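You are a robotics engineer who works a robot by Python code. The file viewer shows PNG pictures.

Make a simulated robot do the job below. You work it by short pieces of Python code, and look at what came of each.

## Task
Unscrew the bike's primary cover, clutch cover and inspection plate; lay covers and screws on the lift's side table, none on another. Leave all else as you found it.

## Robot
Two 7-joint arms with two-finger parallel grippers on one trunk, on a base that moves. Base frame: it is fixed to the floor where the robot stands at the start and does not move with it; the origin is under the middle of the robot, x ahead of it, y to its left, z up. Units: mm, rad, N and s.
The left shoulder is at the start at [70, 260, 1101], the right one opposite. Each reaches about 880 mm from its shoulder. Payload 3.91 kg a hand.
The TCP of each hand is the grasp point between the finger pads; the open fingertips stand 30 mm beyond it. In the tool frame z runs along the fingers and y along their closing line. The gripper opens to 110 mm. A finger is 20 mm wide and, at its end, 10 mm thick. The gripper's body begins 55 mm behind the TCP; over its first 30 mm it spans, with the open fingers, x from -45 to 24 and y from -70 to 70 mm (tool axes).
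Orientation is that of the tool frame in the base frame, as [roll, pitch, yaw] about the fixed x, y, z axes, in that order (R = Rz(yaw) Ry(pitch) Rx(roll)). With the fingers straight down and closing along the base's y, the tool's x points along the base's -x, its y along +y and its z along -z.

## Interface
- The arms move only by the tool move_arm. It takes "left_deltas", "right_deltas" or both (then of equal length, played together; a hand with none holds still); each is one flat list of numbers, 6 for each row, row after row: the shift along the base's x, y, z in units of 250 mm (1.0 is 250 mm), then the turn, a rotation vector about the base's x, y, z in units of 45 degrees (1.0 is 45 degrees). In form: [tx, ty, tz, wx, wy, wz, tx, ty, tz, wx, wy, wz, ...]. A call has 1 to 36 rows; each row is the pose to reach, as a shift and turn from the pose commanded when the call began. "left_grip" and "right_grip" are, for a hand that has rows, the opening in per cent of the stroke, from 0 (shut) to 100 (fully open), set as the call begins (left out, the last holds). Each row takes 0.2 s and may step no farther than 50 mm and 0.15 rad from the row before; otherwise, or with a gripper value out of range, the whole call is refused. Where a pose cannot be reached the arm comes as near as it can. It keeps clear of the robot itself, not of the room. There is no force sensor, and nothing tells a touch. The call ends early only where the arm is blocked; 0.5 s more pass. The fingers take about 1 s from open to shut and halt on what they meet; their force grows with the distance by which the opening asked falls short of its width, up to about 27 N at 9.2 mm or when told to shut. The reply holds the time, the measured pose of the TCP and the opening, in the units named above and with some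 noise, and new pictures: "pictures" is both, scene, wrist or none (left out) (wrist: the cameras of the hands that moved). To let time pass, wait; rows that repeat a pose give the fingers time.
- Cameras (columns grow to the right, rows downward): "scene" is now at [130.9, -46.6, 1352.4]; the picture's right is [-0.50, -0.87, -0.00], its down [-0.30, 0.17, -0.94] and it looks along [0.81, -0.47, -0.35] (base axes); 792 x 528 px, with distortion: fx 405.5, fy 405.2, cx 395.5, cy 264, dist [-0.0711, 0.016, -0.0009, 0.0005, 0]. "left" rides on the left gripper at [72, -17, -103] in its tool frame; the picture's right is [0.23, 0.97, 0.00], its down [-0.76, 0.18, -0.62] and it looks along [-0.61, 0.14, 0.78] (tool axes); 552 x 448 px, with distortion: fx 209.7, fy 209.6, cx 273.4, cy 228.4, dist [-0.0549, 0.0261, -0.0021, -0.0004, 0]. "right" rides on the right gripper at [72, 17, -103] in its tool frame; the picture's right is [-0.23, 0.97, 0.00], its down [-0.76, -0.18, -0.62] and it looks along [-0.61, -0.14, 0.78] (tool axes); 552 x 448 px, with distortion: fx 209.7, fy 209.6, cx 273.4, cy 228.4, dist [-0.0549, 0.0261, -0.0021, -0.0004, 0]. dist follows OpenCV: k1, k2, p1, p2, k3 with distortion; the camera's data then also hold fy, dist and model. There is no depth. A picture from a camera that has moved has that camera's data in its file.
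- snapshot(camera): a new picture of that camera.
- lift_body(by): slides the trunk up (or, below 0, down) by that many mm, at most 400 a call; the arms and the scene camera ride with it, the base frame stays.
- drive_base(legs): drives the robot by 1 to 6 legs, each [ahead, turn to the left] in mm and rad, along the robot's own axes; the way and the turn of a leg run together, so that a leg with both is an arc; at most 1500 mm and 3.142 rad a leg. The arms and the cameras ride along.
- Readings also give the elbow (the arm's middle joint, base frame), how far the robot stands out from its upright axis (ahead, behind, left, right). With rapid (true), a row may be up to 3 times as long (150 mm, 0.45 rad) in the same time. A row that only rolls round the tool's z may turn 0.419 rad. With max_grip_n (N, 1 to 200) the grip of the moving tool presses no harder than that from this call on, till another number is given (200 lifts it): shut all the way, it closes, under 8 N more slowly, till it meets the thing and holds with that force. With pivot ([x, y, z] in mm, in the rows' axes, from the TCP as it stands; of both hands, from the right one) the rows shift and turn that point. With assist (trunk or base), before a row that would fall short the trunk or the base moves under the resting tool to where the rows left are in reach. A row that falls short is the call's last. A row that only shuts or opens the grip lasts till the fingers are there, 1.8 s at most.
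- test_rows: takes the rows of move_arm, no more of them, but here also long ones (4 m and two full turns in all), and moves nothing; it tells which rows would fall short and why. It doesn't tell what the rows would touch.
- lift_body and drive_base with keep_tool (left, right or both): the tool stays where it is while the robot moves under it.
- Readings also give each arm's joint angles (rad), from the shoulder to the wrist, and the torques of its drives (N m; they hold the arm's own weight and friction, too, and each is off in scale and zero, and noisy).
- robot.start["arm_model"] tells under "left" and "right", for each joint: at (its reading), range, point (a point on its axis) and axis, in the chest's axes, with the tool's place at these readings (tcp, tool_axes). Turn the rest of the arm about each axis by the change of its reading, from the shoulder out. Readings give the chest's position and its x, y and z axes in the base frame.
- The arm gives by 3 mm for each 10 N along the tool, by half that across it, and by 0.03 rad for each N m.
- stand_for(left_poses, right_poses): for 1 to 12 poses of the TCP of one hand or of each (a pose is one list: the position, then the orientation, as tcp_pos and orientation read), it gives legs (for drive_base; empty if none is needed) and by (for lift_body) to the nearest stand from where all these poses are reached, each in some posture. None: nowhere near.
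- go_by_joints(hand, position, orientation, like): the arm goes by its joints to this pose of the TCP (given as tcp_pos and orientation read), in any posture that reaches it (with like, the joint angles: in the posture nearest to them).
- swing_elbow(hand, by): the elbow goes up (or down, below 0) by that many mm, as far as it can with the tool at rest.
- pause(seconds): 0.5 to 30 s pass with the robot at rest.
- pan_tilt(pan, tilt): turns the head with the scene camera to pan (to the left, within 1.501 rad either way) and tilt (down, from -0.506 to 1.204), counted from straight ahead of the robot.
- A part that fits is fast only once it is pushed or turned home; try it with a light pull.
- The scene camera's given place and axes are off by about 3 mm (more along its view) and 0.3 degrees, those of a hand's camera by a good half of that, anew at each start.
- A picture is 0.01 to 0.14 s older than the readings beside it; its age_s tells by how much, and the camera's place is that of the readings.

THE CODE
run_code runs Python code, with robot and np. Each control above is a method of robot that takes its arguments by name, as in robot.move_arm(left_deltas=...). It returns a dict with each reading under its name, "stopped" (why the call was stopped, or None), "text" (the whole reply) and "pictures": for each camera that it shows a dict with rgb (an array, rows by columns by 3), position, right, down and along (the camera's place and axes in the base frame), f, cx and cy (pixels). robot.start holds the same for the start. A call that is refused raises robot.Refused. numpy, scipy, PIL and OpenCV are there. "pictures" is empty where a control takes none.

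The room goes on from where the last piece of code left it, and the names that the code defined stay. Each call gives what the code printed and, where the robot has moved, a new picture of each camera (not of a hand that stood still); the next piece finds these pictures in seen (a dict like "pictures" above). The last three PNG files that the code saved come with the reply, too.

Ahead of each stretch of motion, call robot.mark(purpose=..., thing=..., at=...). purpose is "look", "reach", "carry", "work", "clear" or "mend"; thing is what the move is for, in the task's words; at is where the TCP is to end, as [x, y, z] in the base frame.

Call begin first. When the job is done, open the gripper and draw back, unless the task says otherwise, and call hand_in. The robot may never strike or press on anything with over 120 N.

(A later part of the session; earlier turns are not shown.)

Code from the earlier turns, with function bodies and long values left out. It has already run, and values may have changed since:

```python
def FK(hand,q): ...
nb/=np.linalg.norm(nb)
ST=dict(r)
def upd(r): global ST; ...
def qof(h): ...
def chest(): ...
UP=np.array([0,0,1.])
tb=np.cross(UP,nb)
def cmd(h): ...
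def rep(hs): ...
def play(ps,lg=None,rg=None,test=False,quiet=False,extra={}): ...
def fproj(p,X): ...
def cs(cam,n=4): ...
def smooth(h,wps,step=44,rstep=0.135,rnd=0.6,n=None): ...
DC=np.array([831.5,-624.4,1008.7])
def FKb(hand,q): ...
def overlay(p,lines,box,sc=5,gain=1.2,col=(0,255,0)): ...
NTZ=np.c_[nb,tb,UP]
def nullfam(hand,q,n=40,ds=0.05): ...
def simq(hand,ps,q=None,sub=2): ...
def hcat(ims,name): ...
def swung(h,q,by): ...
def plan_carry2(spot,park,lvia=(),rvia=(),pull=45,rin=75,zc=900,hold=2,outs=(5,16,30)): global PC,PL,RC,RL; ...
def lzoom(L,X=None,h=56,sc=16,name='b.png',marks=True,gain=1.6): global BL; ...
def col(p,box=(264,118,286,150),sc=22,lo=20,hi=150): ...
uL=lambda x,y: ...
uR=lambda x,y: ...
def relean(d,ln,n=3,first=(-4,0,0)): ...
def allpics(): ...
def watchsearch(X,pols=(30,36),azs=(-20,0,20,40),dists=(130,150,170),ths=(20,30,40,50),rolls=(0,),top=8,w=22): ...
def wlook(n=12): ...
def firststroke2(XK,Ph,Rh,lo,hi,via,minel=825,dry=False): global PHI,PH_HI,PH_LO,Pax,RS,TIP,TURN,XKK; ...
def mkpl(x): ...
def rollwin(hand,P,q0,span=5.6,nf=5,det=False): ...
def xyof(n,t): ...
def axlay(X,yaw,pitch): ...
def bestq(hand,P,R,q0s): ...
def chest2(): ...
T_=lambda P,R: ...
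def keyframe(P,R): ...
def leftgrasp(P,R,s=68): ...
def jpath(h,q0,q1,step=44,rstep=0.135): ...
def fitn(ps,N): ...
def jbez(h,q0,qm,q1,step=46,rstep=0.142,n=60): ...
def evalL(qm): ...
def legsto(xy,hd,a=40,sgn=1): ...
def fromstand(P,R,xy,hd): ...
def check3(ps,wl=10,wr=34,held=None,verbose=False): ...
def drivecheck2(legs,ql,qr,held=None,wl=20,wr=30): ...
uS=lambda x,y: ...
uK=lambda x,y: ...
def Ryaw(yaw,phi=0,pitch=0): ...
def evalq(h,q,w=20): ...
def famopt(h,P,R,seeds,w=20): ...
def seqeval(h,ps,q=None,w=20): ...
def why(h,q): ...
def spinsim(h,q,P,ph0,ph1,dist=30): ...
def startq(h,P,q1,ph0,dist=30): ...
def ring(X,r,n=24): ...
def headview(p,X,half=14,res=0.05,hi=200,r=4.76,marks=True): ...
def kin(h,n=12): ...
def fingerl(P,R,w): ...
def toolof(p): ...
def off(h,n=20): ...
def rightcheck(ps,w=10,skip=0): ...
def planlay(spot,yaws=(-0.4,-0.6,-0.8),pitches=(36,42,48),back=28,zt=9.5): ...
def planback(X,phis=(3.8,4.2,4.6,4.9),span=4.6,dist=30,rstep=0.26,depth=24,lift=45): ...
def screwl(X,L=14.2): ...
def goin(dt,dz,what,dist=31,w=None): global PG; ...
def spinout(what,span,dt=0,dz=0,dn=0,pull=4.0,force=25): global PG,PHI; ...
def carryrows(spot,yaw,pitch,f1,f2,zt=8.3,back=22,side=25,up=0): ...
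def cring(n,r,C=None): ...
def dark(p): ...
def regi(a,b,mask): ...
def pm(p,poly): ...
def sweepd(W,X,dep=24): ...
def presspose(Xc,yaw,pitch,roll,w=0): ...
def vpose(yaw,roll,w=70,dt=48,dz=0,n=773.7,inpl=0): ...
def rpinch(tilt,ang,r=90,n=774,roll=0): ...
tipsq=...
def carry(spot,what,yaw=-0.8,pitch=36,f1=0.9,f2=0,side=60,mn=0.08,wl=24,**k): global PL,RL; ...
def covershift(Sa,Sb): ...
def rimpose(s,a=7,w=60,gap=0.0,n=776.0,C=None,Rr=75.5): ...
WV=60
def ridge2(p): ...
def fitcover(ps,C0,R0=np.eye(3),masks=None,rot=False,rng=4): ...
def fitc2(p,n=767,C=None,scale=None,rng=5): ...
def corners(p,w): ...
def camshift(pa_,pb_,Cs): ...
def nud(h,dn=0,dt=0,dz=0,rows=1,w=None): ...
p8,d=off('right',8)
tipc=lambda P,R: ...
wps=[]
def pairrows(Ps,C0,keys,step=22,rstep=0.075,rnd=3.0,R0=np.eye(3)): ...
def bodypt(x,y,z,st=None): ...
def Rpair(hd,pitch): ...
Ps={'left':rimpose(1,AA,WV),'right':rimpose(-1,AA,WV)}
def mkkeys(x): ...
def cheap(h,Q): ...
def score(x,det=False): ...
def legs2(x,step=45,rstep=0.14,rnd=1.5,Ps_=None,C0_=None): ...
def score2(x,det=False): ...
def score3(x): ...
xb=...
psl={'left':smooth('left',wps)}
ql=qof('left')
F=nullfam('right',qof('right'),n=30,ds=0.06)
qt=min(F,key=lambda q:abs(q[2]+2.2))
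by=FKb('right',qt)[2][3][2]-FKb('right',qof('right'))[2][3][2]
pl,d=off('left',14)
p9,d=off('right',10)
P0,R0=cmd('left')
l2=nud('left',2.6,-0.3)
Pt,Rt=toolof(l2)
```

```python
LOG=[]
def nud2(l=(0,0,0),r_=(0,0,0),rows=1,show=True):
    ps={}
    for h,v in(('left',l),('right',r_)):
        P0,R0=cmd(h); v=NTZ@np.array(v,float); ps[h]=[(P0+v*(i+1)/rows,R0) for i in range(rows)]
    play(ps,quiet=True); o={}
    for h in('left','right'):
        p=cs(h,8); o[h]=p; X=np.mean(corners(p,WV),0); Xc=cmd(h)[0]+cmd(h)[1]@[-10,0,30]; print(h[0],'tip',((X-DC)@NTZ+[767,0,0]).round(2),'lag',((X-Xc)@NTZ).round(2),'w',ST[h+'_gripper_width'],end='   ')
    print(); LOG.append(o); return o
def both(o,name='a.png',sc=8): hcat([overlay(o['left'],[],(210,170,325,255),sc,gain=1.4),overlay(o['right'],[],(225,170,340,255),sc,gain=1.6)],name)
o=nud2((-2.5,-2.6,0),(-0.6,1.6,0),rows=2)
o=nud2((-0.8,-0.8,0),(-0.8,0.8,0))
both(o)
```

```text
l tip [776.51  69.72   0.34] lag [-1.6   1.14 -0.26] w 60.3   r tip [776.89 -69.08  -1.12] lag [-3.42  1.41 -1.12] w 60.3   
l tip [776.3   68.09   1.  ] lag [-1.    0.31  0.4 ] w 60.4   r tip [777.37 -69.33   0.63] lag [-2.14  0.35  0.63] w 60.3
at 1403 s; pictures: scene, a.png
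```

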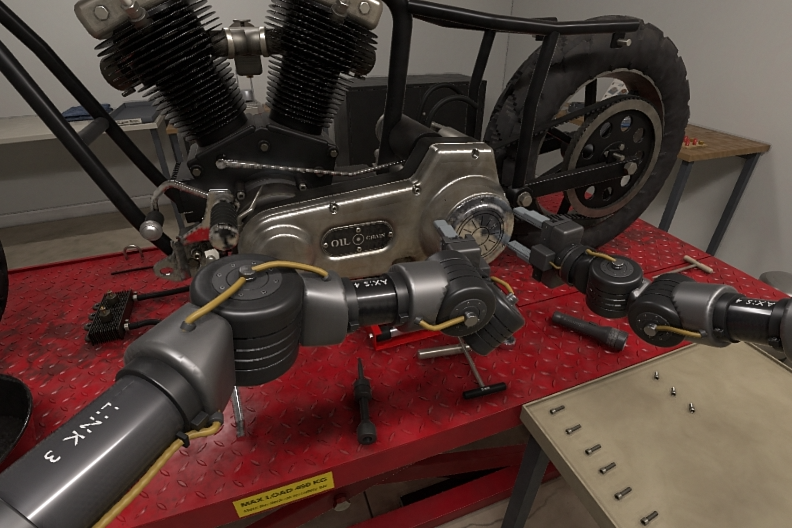

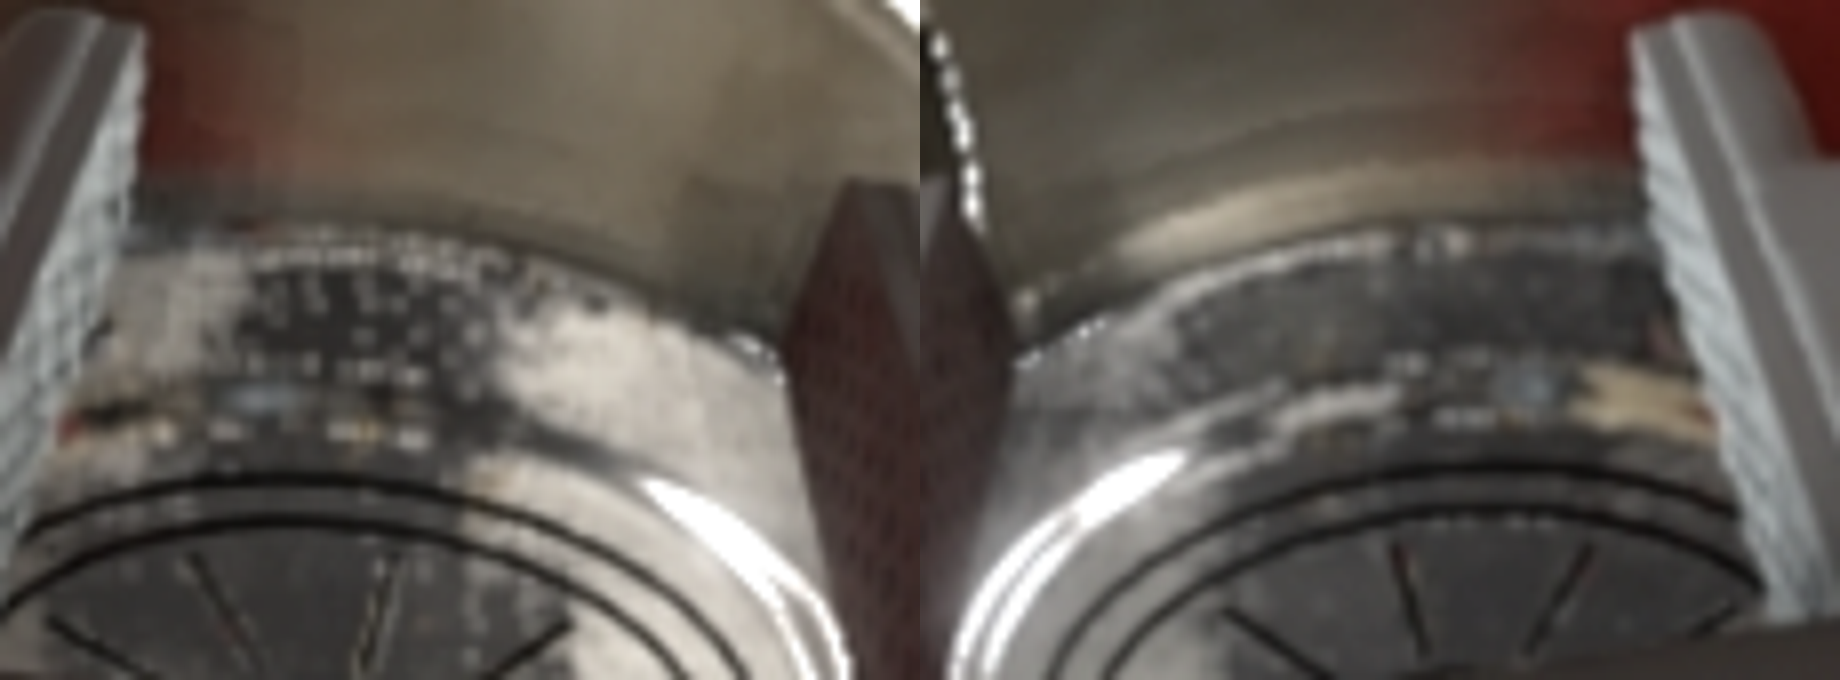

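```python
def ringshift(pa_,pb_):
    m=np.zeros(pa_['rgb'].shape[:2],bool)
    if pa_['cam']=='left': m[226:252,222:305]=1
    else: m[224:250,245:325]=1
    return regi(ridge2(pa_)[2::4,2::4],ridge2(pb_)[2::4,2::4],m)[0]
def featshift(pa_,pb_):
    ga,gb=[np.log(np.asarray(x['rgb'],np.float32).mean(2)+10) for x in(pa_,pb_)]; m=np.zeros(ga.shape,bool)
    if pa_['cam']=='left': m[152:172,360:380]=1
    else: m[200:235,170:200]=1
    return regi(ga,gb,m)[0]
def rep2(oa,ob): print('   ring',{h[0]:ringshift(oa[h],ob[h]).tolist() for h in oa},' bike',{h[0]:featshift(oa[h],ob[h]).tolist() for h in oa})
robot.mark(purpose='work',thing='clutch cover',at=[float(v) for v in cmd('right')[0]-nb*25])
o0=LOG[-1]; o1=nud2((0,-3.2,0),(0,3.2,0),rows=2); rep2(o0,o1); S_a=cs('scene',8)
o2=nud2((-2,0,0),(-2,0,0),rows=1); rep2(o1,o2); both(o2)
```

```text
l tip [777.12  67.87   1.43] lag [-0.19  3.29  0.83] w 60.4   r tip [776.74 -69.5    0.33] lag [-2.77 -3.01  0.33] w 60.8   
   ring {'l': [0.06, 0.06], 'r': [-0.06, -0.04]}  bike {'l': [-0.18, 0.05], 'r': [-0.06, 0.3]}
l tip [775.76  68.42   0.52] lag [ 0.46  3.83 -0.08] w 60.1   r tip [776.69 -69.24   0.22] lag [-0.81 -2.75  0.22] w 61.0   
   ring {'l': [0.02, 0.03], 'r': [-0.02, -0.15]}  bike {'l': [-0.21, 0.14], 'r': [-0.02, 0.04]}
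at 1405 s; pictures: scene, a.png
```

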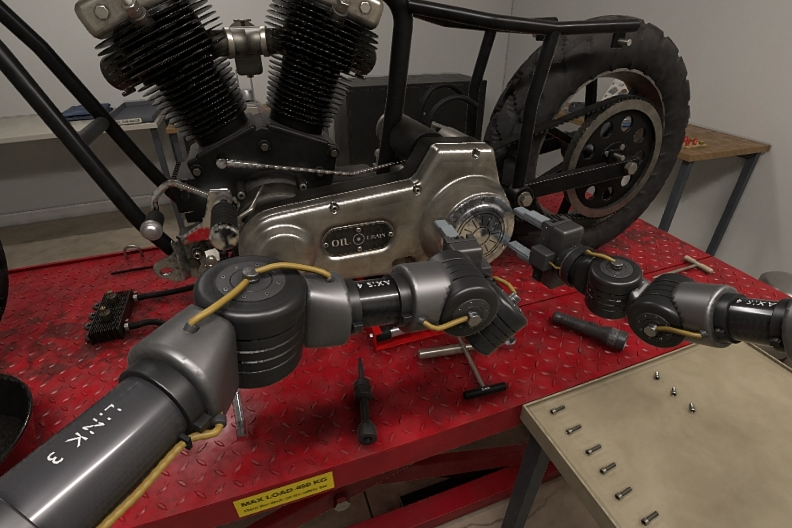

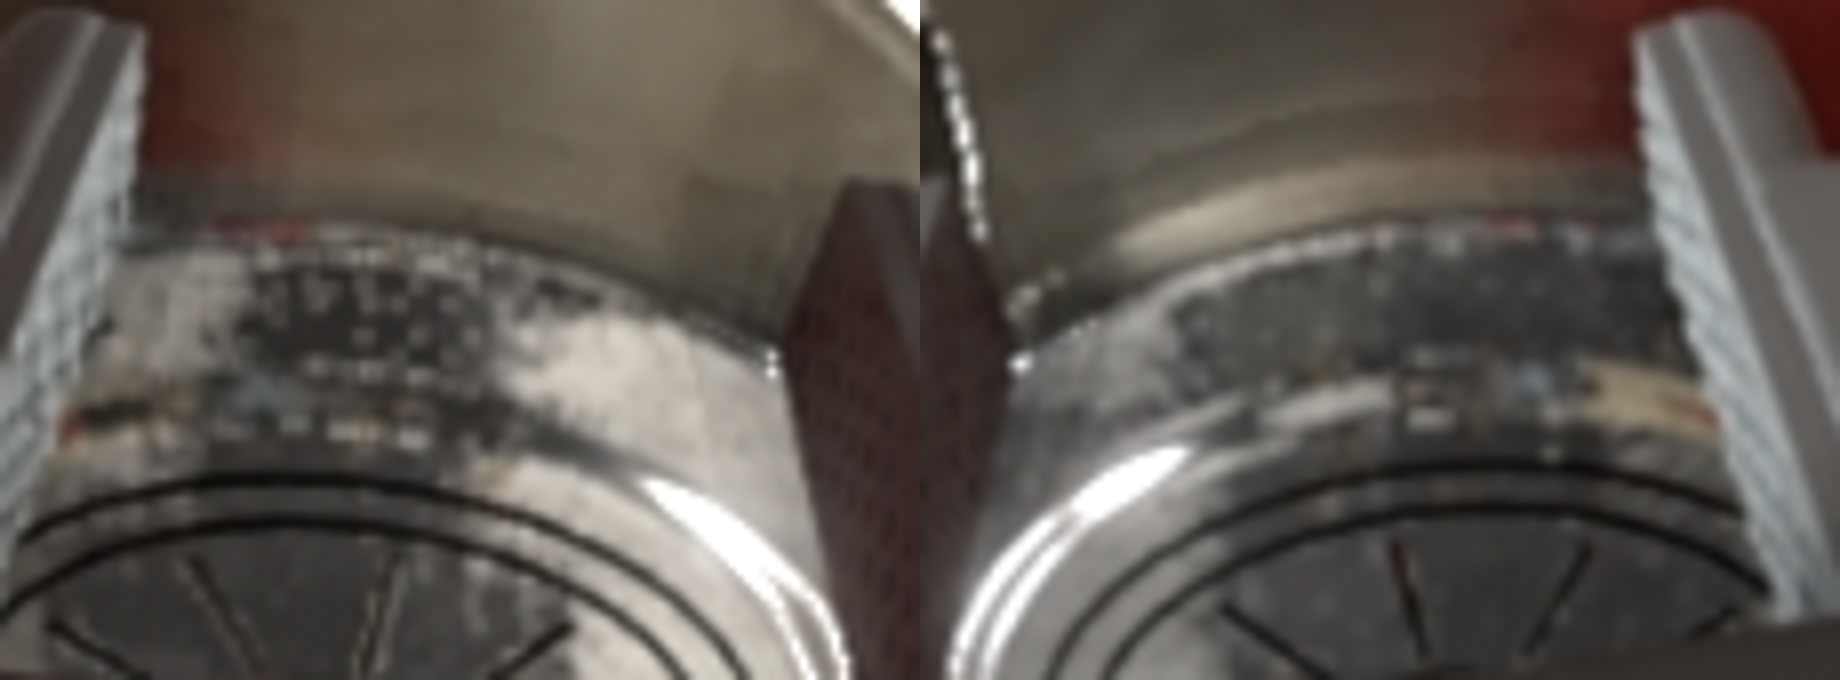

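```python
for i in range(3):
    o3=nud2((-1.5,0,0),(-1.5,0,0)); rep2(o2,o3)
    if max(np.abs(ringshift(o2[h],o3[h])).max() for h in o3)>0.55 or max(np.abs(featshift(o2[h],o3[h])).max() for h in o3)>0.7: break
both(o3); S_b=cs('scene',8); hcat([overlay(S,[],(430,170,550,280),7) for S in(S_a,S_b)],'b.png')
```

```text
l tip [776.    67.67   0.23] lag [ 2.2   3.08 -0.37] w 60.8   r tip [772.71 -65.35   0.05] lag [-3.29  1.13  0.05] w 60.1   
   ring {'l': [0.07, -0.09], 'r': [-0.8, -0.64]}  bike {'l': [0.08, 0.14], 'r': [-2.17, -5.48]}
at 1405 s; pictures: scene, right, a.png, b.png
```

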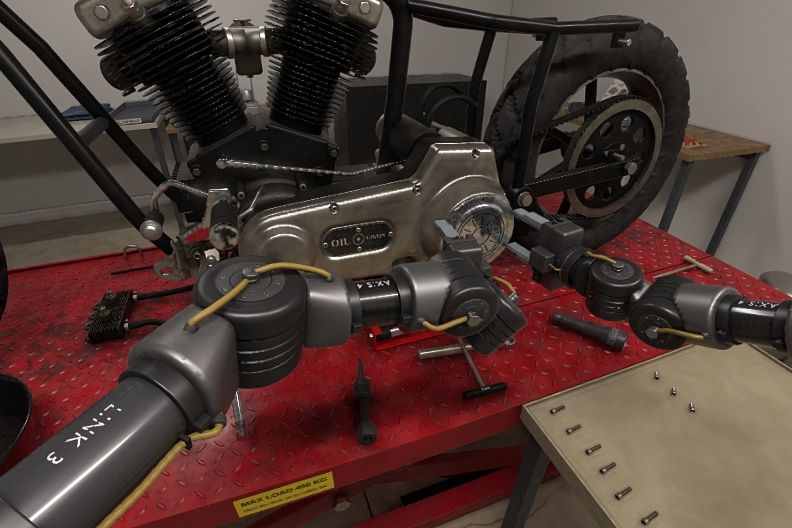

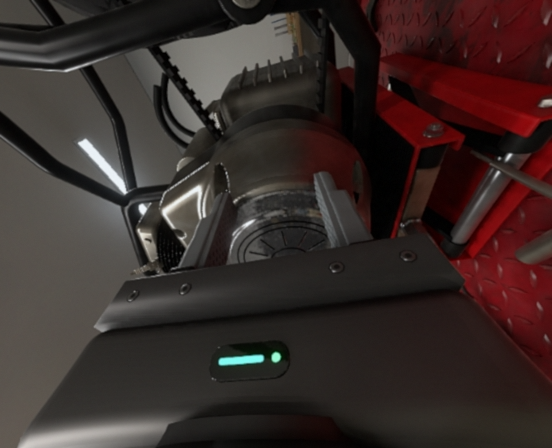

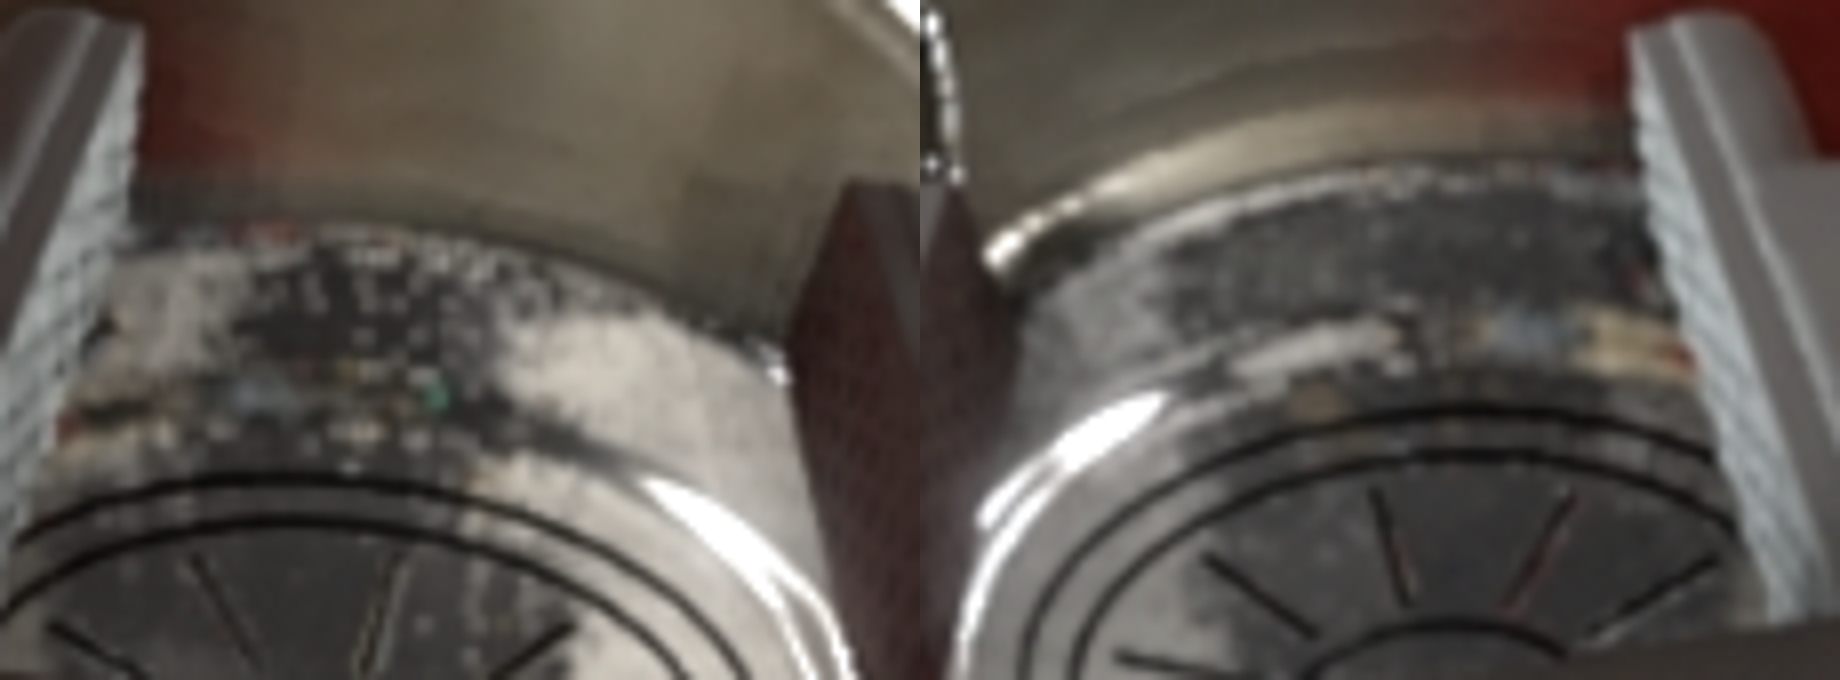

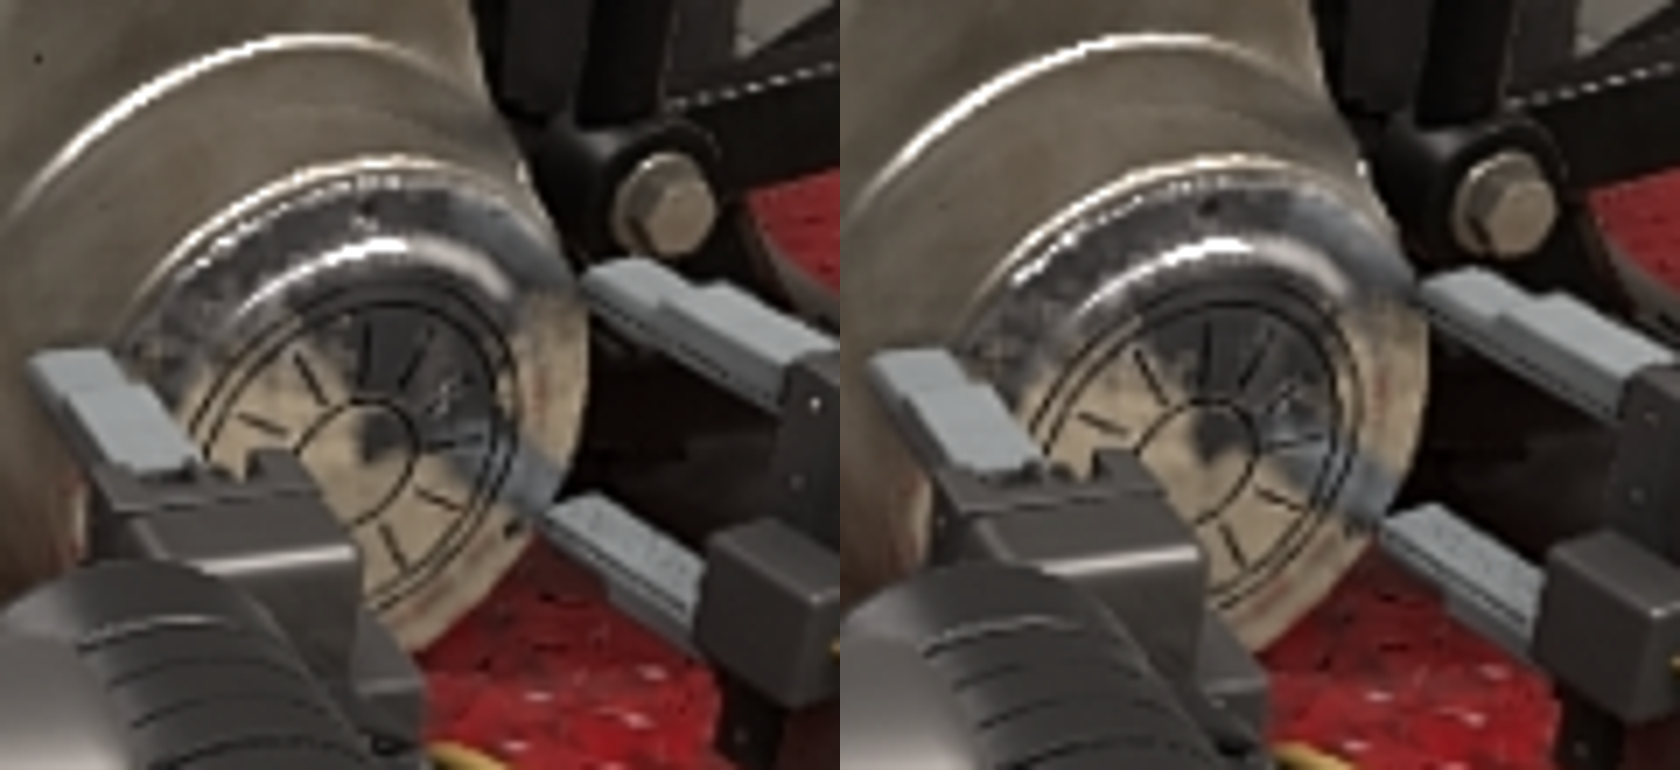

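```python
BASE={'left':NTZ@np.array([-1.3,-0.3,-0.3]),'right':NTZ@np.array([-3.1,1.8,-0.4])}
CC=DC-tb*0.67+UP*0.4
def vcmd(h,tt,n,dz=0):
    s=1 if h=='left' else -1; R=Ps[h][1]; X=CC+nb*(n-CC@nb)+tb*s*tt+UP*dz; return X-R@[-10,0,30]-BASE[h],R
robot.mark(purpose='mend',thing='clutch cover',at=[float(v) for v in vcmd('right',55,776.7)[0]])
ps={'left':[vcmd('left',68.5,775.5),vcmd('left',70,773),vcmd('left',68,771.5),vcmd('left',64,771.5),vcmd('left',58,771.5),vcmd('left',55.2,773)],
    'right':[vcmd('right',68,771.5),vcmd('right',69,771.5),vcmd('right',68,771.5),vcmd('right',64,771.5),vcmd('right',58,771.5),vcmd('right',55.2,773)]}
c_=check3(ps,wl=110,wr=110)
play({h:v[:2] for h,v in ps.items()},quiet=True)
play({h:v[2:] for h,v in ps.items()},lg=110,rg=110,quiet=True)
WV=110; o=nud2((5.0,0,0),(5.0,0,0),rows=2)
def both(o,name='a.png',sc=5):
    ims=[]
    for h,box in(('left',(175,160,365,275)),('right',(185,160,375,275))):
        Pt,Rt=toolof(o[h]); ims.append(overlay(o[h],tipsq(Pt,Rt,ST[h+'_gripper_width']),box,sc,gain=1.5))
    hcat(ims,name)
both(o); S_a=cs('scene',8); overlay(S_a,[],(430,170,550,280),8).save('b.png')
```

```text
rows 6 {'arms': 52.0, 'envL': -3.0, 'envR': -2.0, 'forearms': 125.0, 'furn': 197.0, 'mgL': 0.17, 'mgR': 0.41} qL [ 1.55 -0.23 -1.76  1.   -0.63 -1.46  0.8 ] qR [ 1.64  0.58 -2.15  1.32  0.48 -0.23  0.19]
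l tip [777.98  55.23  -1.33] lag [-1.33  0.4  -2.03] w 110.0   r tip [777.89 -54.89   0.3 ] lag [-3.22  2.78 -0.5 ] w 110.0
at 1408 s; pictures: scene, right, left, a.png, b.png
```

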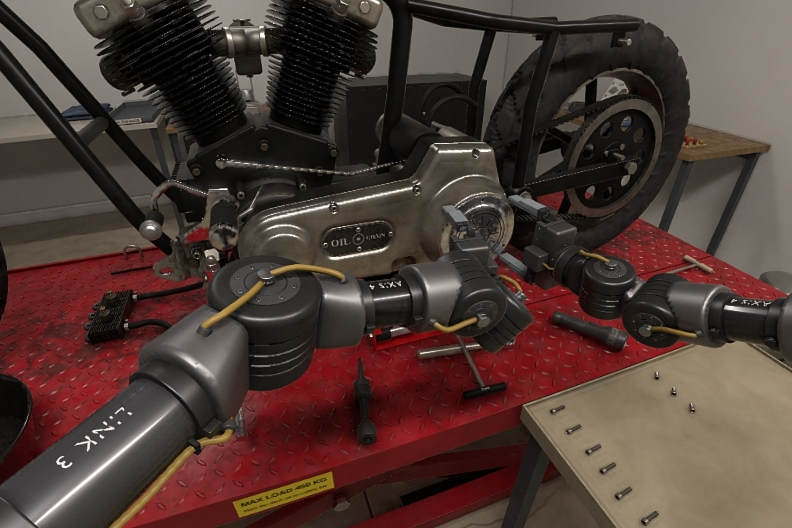

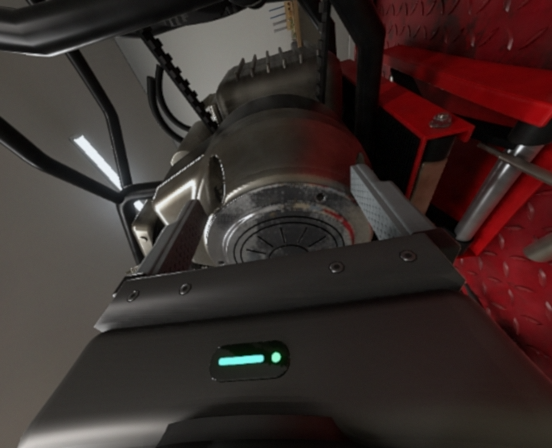

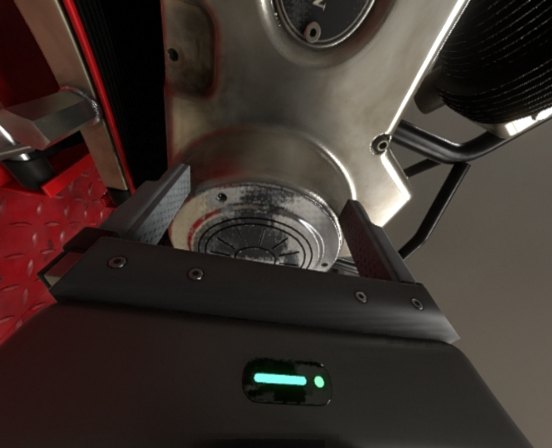

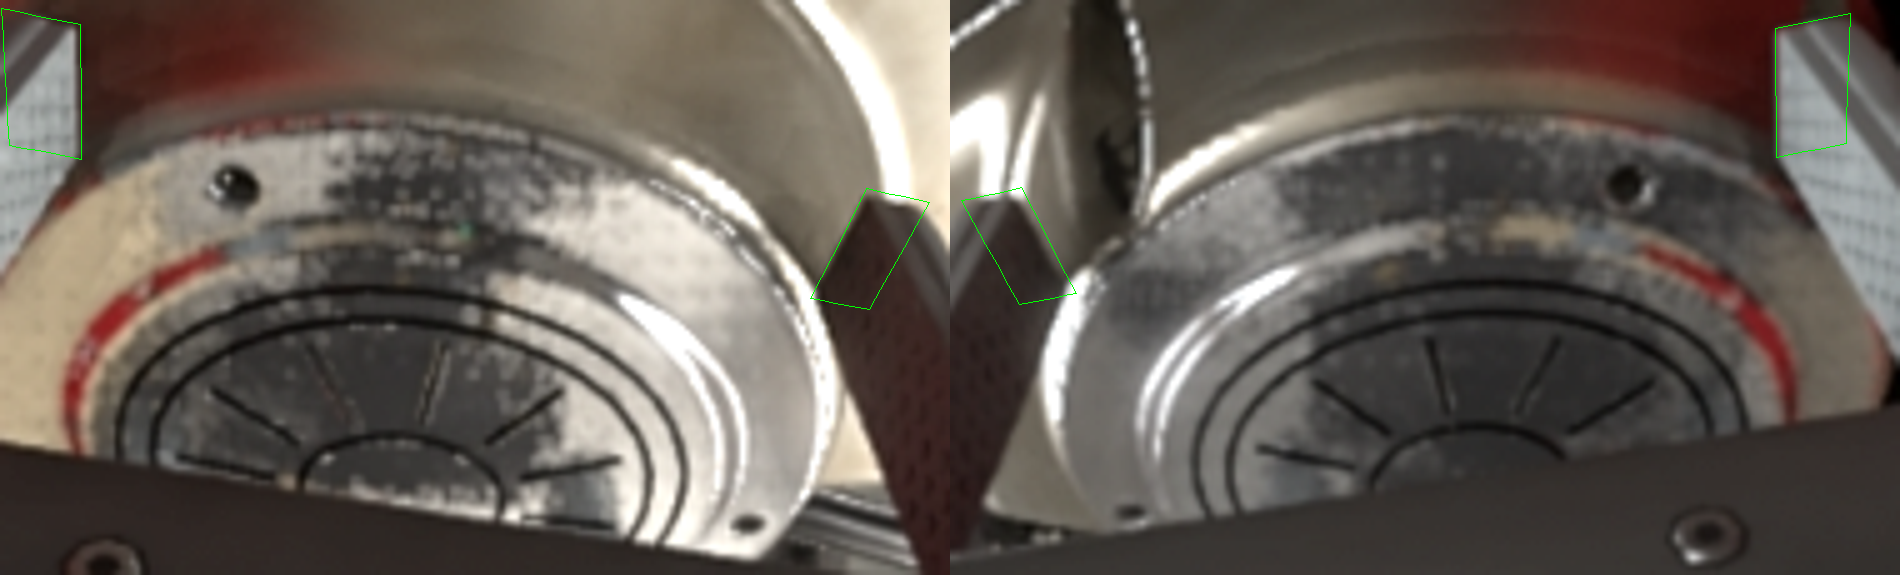

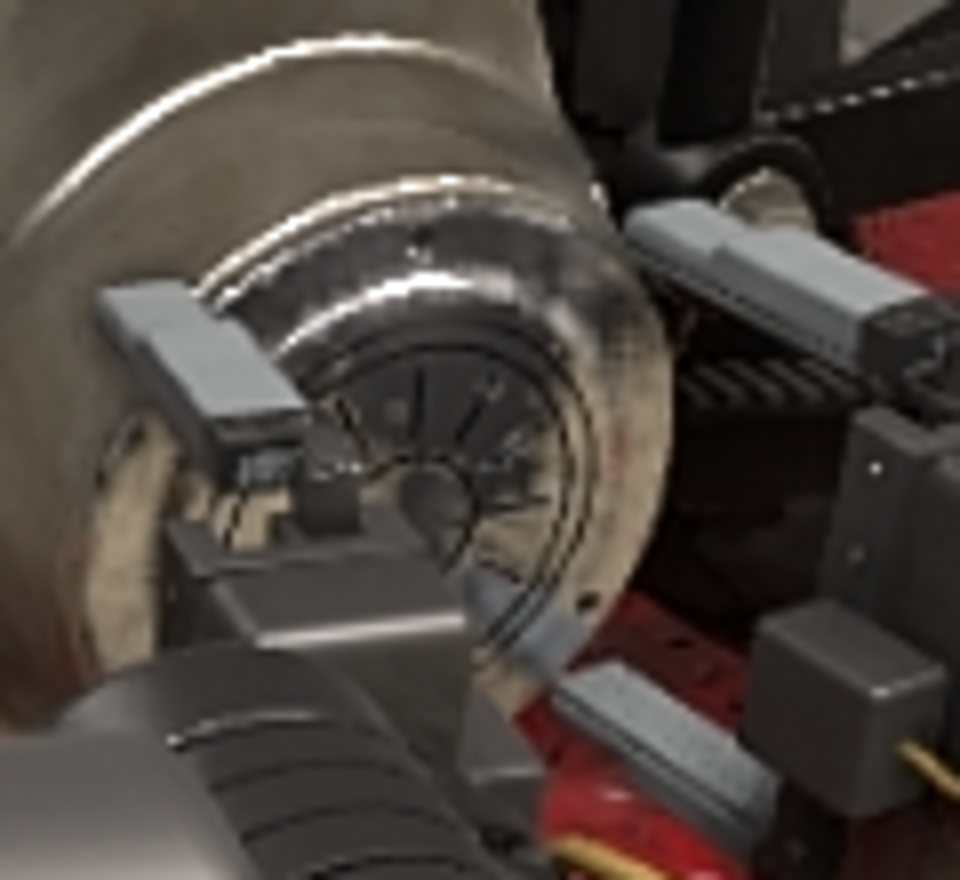

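```python
def state2(tag=''):
    o={}
    for h in('left','right'):
        p=cs(h,8); o[h]=p; X=np.mean(corners(p,100),0); Xc=cmd(h)[0]+cmd(h)[1]@[-10,0,30]+BASE[h]; print(tag,h[0],'tip',((X-CC)@NTZ+[767,0,0]).round(1),'lag',((X-Xc)@NTZ).round(1),'w',ST[h+'_gripper_width'],end='   ')
    print(); return o
def ringshift(pa_,pb_):
    m=np.zeros(pa_['rgb'].shape[:2],bool)
    if pa_['cam']=='left': m[213:250,200:310]=1
    else: m[213:246,238:335]=1
    return regi(ridge2(pa_)[2::4,2::4],ridge2(pb_)[2::4,2::4],m)[0]
def featshift(pa_,pb_):
    ga,gb=[np.log(np.asarray(x['rgb'],np.float32).mean(2)+10) for x in(pa_,pb_)]; m=np.zeros(ga.shape,bool)
    if pa_['cam']=='left': m[135:155,370:390]=1
    else: m[165:198,165:200]=1
    return regi(ga,gb,m)[0]
robot.mark(purpose='work',thing='clutch cover',at=[float(v) for v in cmd('right')[0]-nb*25])
play({h:[vcmd(h,54.5,777.4),vcmd(h,52.8,777.1),vcmd(h,52.5,777.0)] for h in Ps},lg=102,rg=102,extra={'max_grip_n':25},quiet=True); oa=state2(); rep2(o,oa)
play({h:[vcmd(h,51,776.7),vcmd(h,49,776.5),vcmd(h,47.8,776.4)] for h in Ps},lg=98,rg=98,quiet=True); ob=state2(); rep2(oa,ob); both(ob)
```

```text
l tip [777.8  56.7  -0.6] lag [ 0.8  4.2 -0.6] w 104.2    r tip [777.3 -55.1  -0.7] lag [ 0.3 -2.6 -0.7] w 102.4   
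   ring {'l': [-1.28, 1.41], 'r': [0.79, -0.55]}  bike {'l': [-3.11, 1.65], 'r': [1.4, 0.42]}
 l tip [776.4  56.5  -0.3] lag [-0.   8.7 -0.3] w 99.1    r tip [776.2 -55.1  -1. ] lag [-0.2 -7.3 -1. ] w 100.2   
   ring {'l': [0.16, -1.32], 'r': [0.21, 0.35]}  bike {'l': [-0.51, -0.71], 'r': [0.8, 1.26]}
at 1410 s; pictures: scene, right, left, a.png
```

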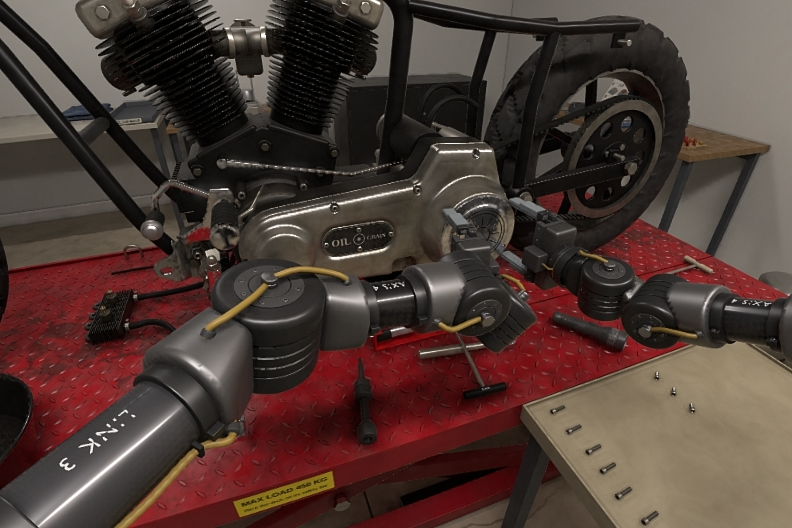

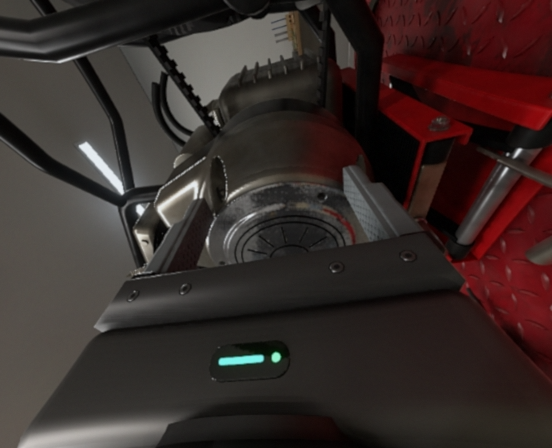

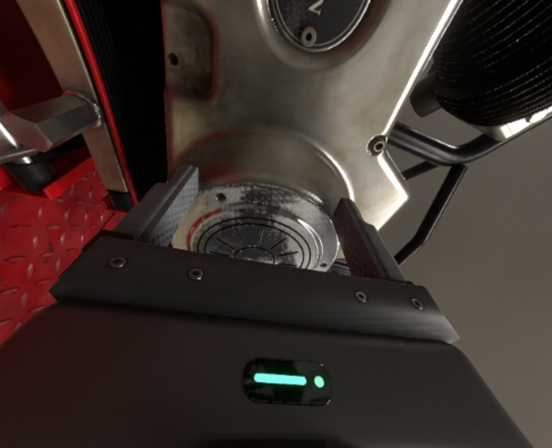

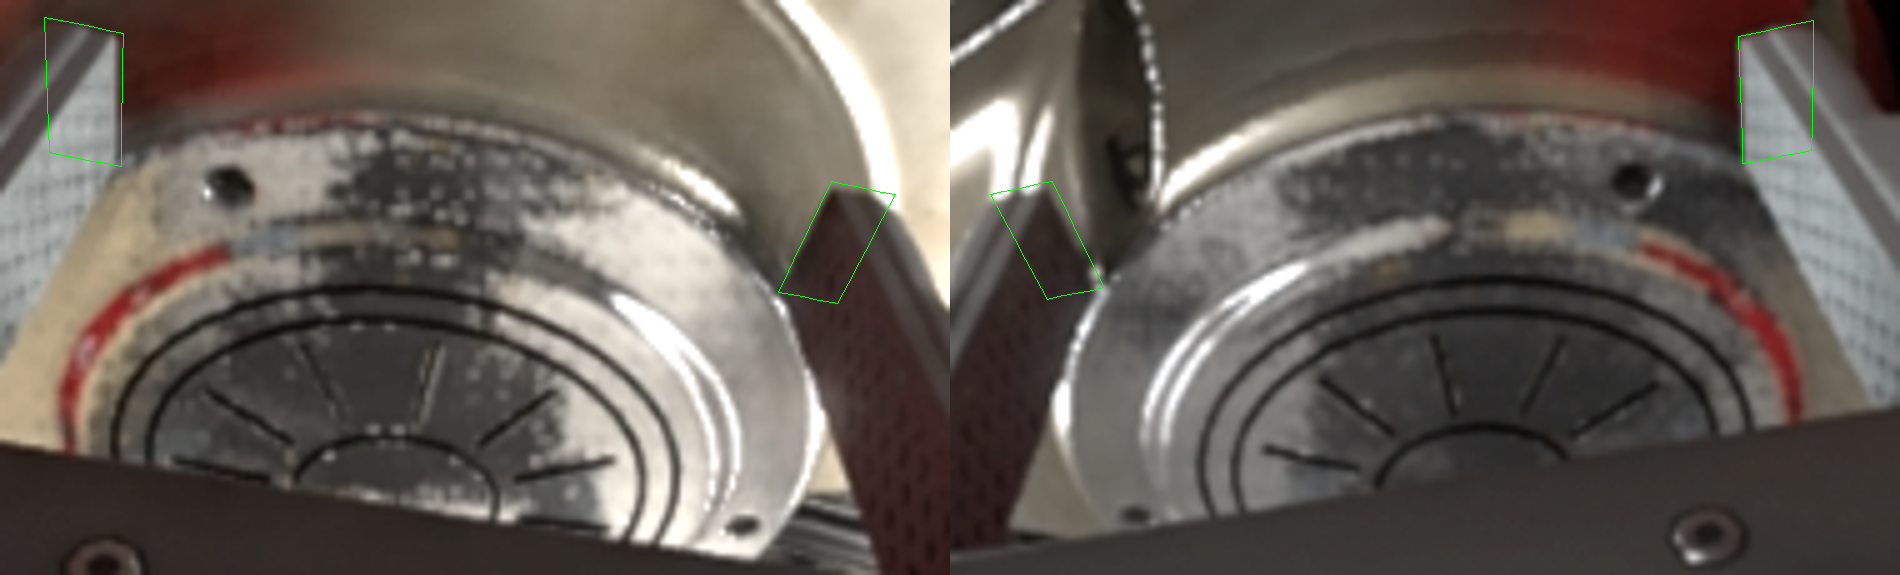

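```python
play({h:[cmd(h)]*2 for h in Ps},lg=92.5,rg=93,quiet=True); oc=state2(); rep2(ob,oc); S_a=cs('scene',8)
def pull(d,rows=1):
    play({h:[(cmd(h)[0]-nb*d*(i+1)/rows,cmd(h)[1]) for i in range(rows)] for h in Ps},quiet=True)
tot=0
for d_ in(3,1.5,1.5,1.5):
    pull(d_,2 if d_>2 else 1); tot+=d_; od=state2(str(tot)); rep2(oc,od)
    if max(np.abs(ringshift(oc[h],od[h])).max() for h in od)>0.55 or max(np.abs(featshift(oc[h],od[h])).max() for h in od)>0.9: break
both(od); S_b=cs('scene',8); hcat([overlay(S,[],(430,170,550,280),7) for S in(S_a,S_b)],'b.png')
```

```text
l tip [775.9  57.6  -0.2] lag [-0.5  9.8 -0.2] w 94.7    r tip [776.8 -56.5  -0.8] lag [ 0.4 -8.7 -0.8] w 96.3   
   ring {'l': [-0.42, 1.18], 'r': [0.31, 0.59]}  bike {'l': [-1.64, 1.23], 'r': [1.1, 0.53]}
3 l tip [775.9  57.5  -0.2] lag [ 2.5  9.7 -0.2] w 94.7   3 r tip [775.3 -57.1   1.6] lag [ 1.9 -9.3  1.6] w 96.2   
   ring {'l': [0.01, 0.0], 'r': [-0.04, 0.01]}  bike {'l': [-0.01, 0.03], 'r': [0.1, 0.06]}
4.5 l tip [775.9  57.2   0. ] lag [4.  9.4 0. ] w 94.8   4.5 r tip [771.8 -43.7   0.5] lag [-0.1  4.1  0.5] w 93.5   
   ring {'l': [-0.03, -0.01], 'r': [0.57, -1.43]}  bike {'l': [0.11, 0.03], 'r': [-0.52, -2.4]}
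at 1412 s; pictures: scene, right, left, a.png, b.png
```

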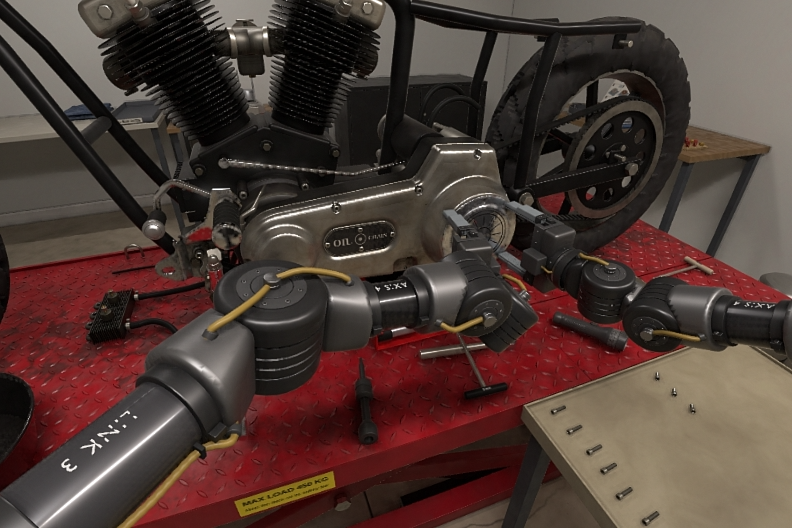

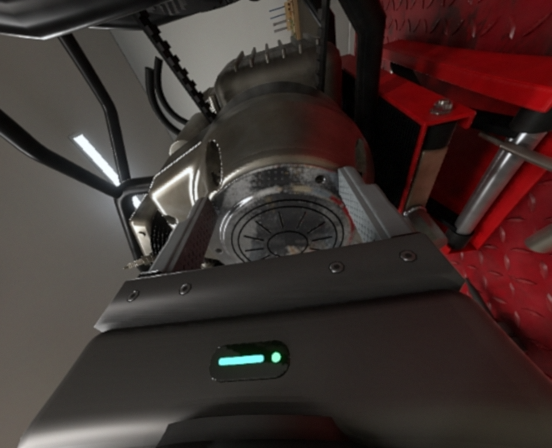

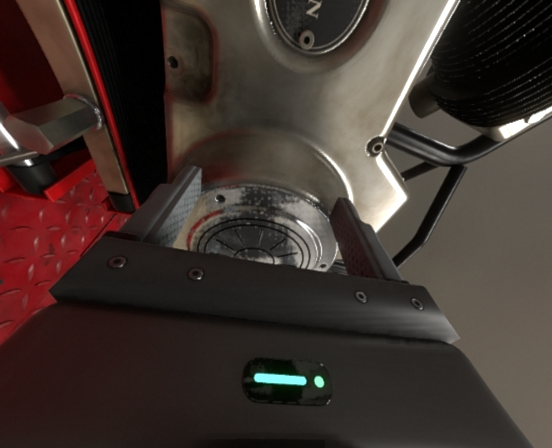

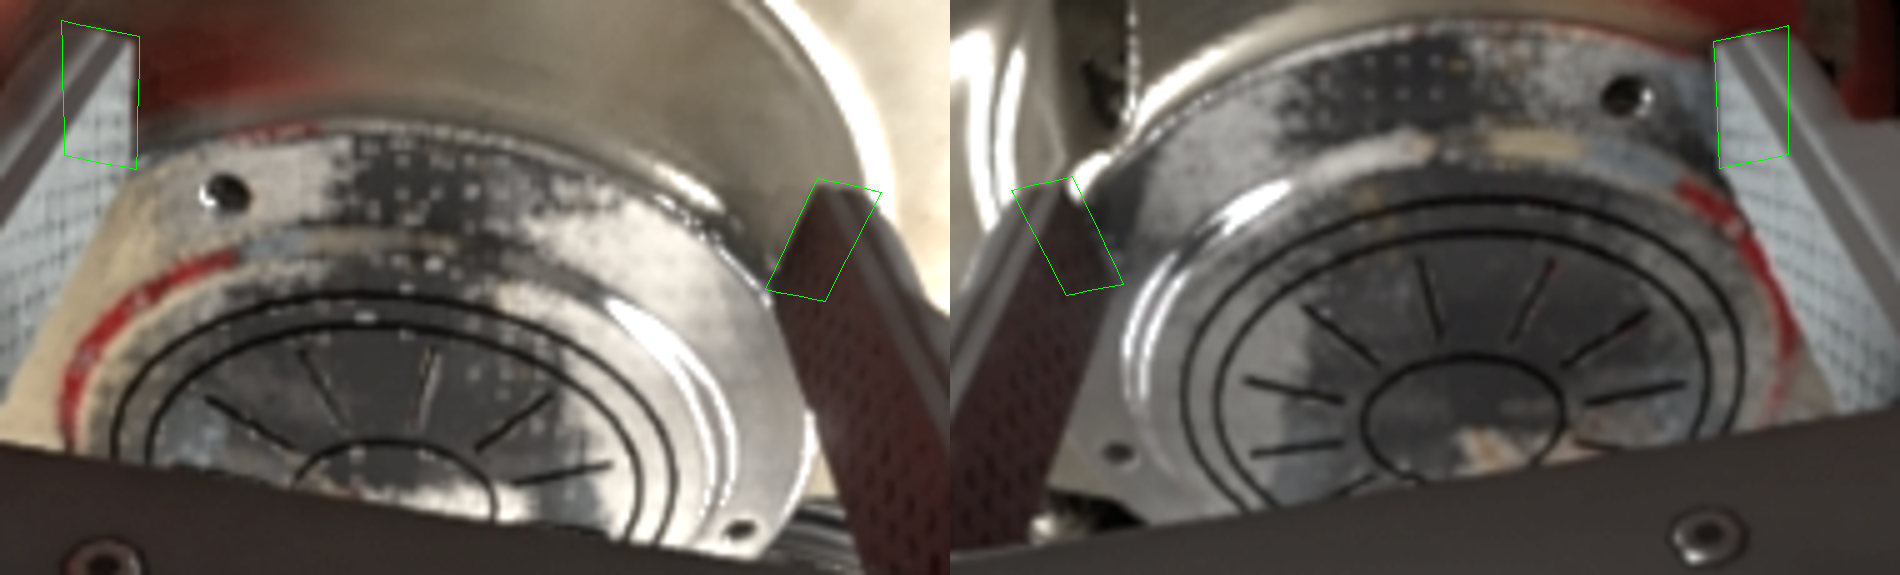

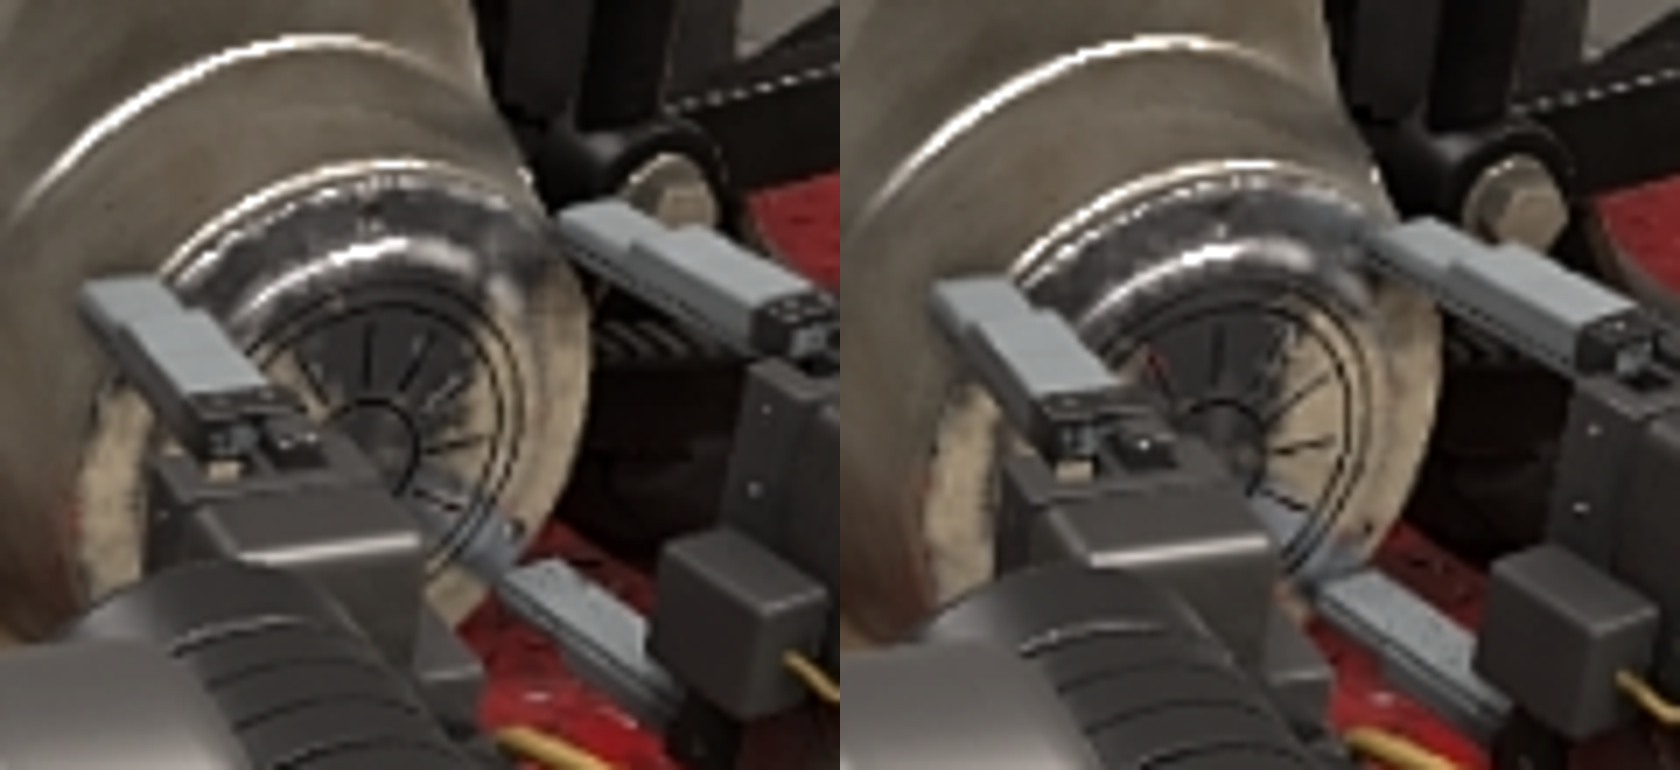

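```python
def Jb(h,q):
    P,R,pts,axs=FK(h,q); o,A=chest(); J=np.vstack([np.cross(axs,P-pts).T/1000,axs.T]); return np.vstack([A@J[:3],A@J[3:]])
tl=np.array(ST['left_joint torques']); tr=np.array(ST['right_joint torques']); print(tl,tr,qof('left').round(2))
t0l=np.array([24.38,2.09,4.39,-1.93,0.89,-0.65,0.03])
J=Jb('left',qof('left')); print((J[:3].T@NTZ).round(2))
F=np.linalg.lstsq(J[:3].T,tl-t0l,rcond=None)[0]; print('left force change (n,t,z)',(F@NTZ).round(1),(J[:3].T@F-(tl-t0l)).round(1))
print(ST['robot x, y, heading'],ST['chest position'],ST['chest axes'])
```

```text
[ 24.7  -10.45   5.54   3.97   2.07   2.16   0.03] [27.29 -1.2   8.83 -1.28  3.13  0.22  0.08] [ 1.54 -0.25 -1.76  0.96 -0.62 -1.46  0.78]
[[ 0.1  -0.04  0.68]
 [ 0.56  0.5  -0.01]
 [-0.05 -0.07  0.15]
 [-0.32 -0.2  -0.06]
 [-0.01 -0.07  0.07]
 [-0.02 -0.13 -0.13]
 [-0.   -0.    0.  ]]
left force change (n,t,z) [ -5.5 -19.   -0.1] [-0.2 -0.1  0.4 -0.3  0.2 -0.2  0. ]
[111.5, -281.2, -0.305] [112.3, -276.6, 1113.2] [[0.9549, -0.2971, 0.0013], [0.2971, 0.9548, -0.0024], [-0.0005, 0.0027, 1.0]]
at 1412 s; pictures: none, as the robot has not moved
```

```python
robot.mark(purpose='mend',thing='clutch cover',at=[float(v) for v in vcmd('right',56,776)[0]])
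play({'left':[vcmd('left',52,774.5),vcmd('left',56.3,775.9)],'right':[vcmd('right',49,772),vcmd('right',50,772.3)]},quiet=True); oa=state2()
play({'right':[vcmd('right',50,775.8)]},quiet=True); ob=state2()
Xr=CC-tb*45; J=np.array([(fproj(oa['right'],Xr-e*.5)-fproj(oa['right'],Xr+e*.5))[0] for e in(nb,tb,UP)]).T; print(J.round(2))
def ringshift2(pa_,pb_,rng=8):
    A,B=ridge2(pa_)[2::4,2::4],ridge2(pb_)[2::4,2::4]; m=pm(pa_,cring(767,52)); m[250:]=0
    best=max(((A[m]@np.roll(B,(-j,-i),(0,1))[m],i,j) for i in range(-rng,rng+1) for j in range(-rng,rng+1))); s0=np.array(best[1:])
    return regi(A,np.roll(B,(-s0[1],-s0[0]),(0,1)),m)[0]+s0
s=ringshift2(oa['right'],ob['right']); print(s,'travel',(s@J[:,0]/(J[:,0]@J[:,0])).round(2)); print('left ring',ringshift2(oc['left'],ob['left']))
```

```text
l tip [775.4  57.2   0.2] lag [-0.5  0.9  0.2] w 93.3    r tip [773.7 -49.9   0.6] lag [1.4 0.1 0.6] w 93.5   
 l tip [775.3  57.2   0.2] lag [-0.6  0.9  0.2] w 93.3    r tip [772.6 -48.5   0.2] lag [-3.3  1.5  0.2] w 93.3   
[[ 0.06 -0.27  1.29]
 [ 0.9  -0.94 -0.24]]
[0.04 0.06] travel 0.07
left ring [-0.05  0.4 ]
at 1413 s; pictures: scene, right
```

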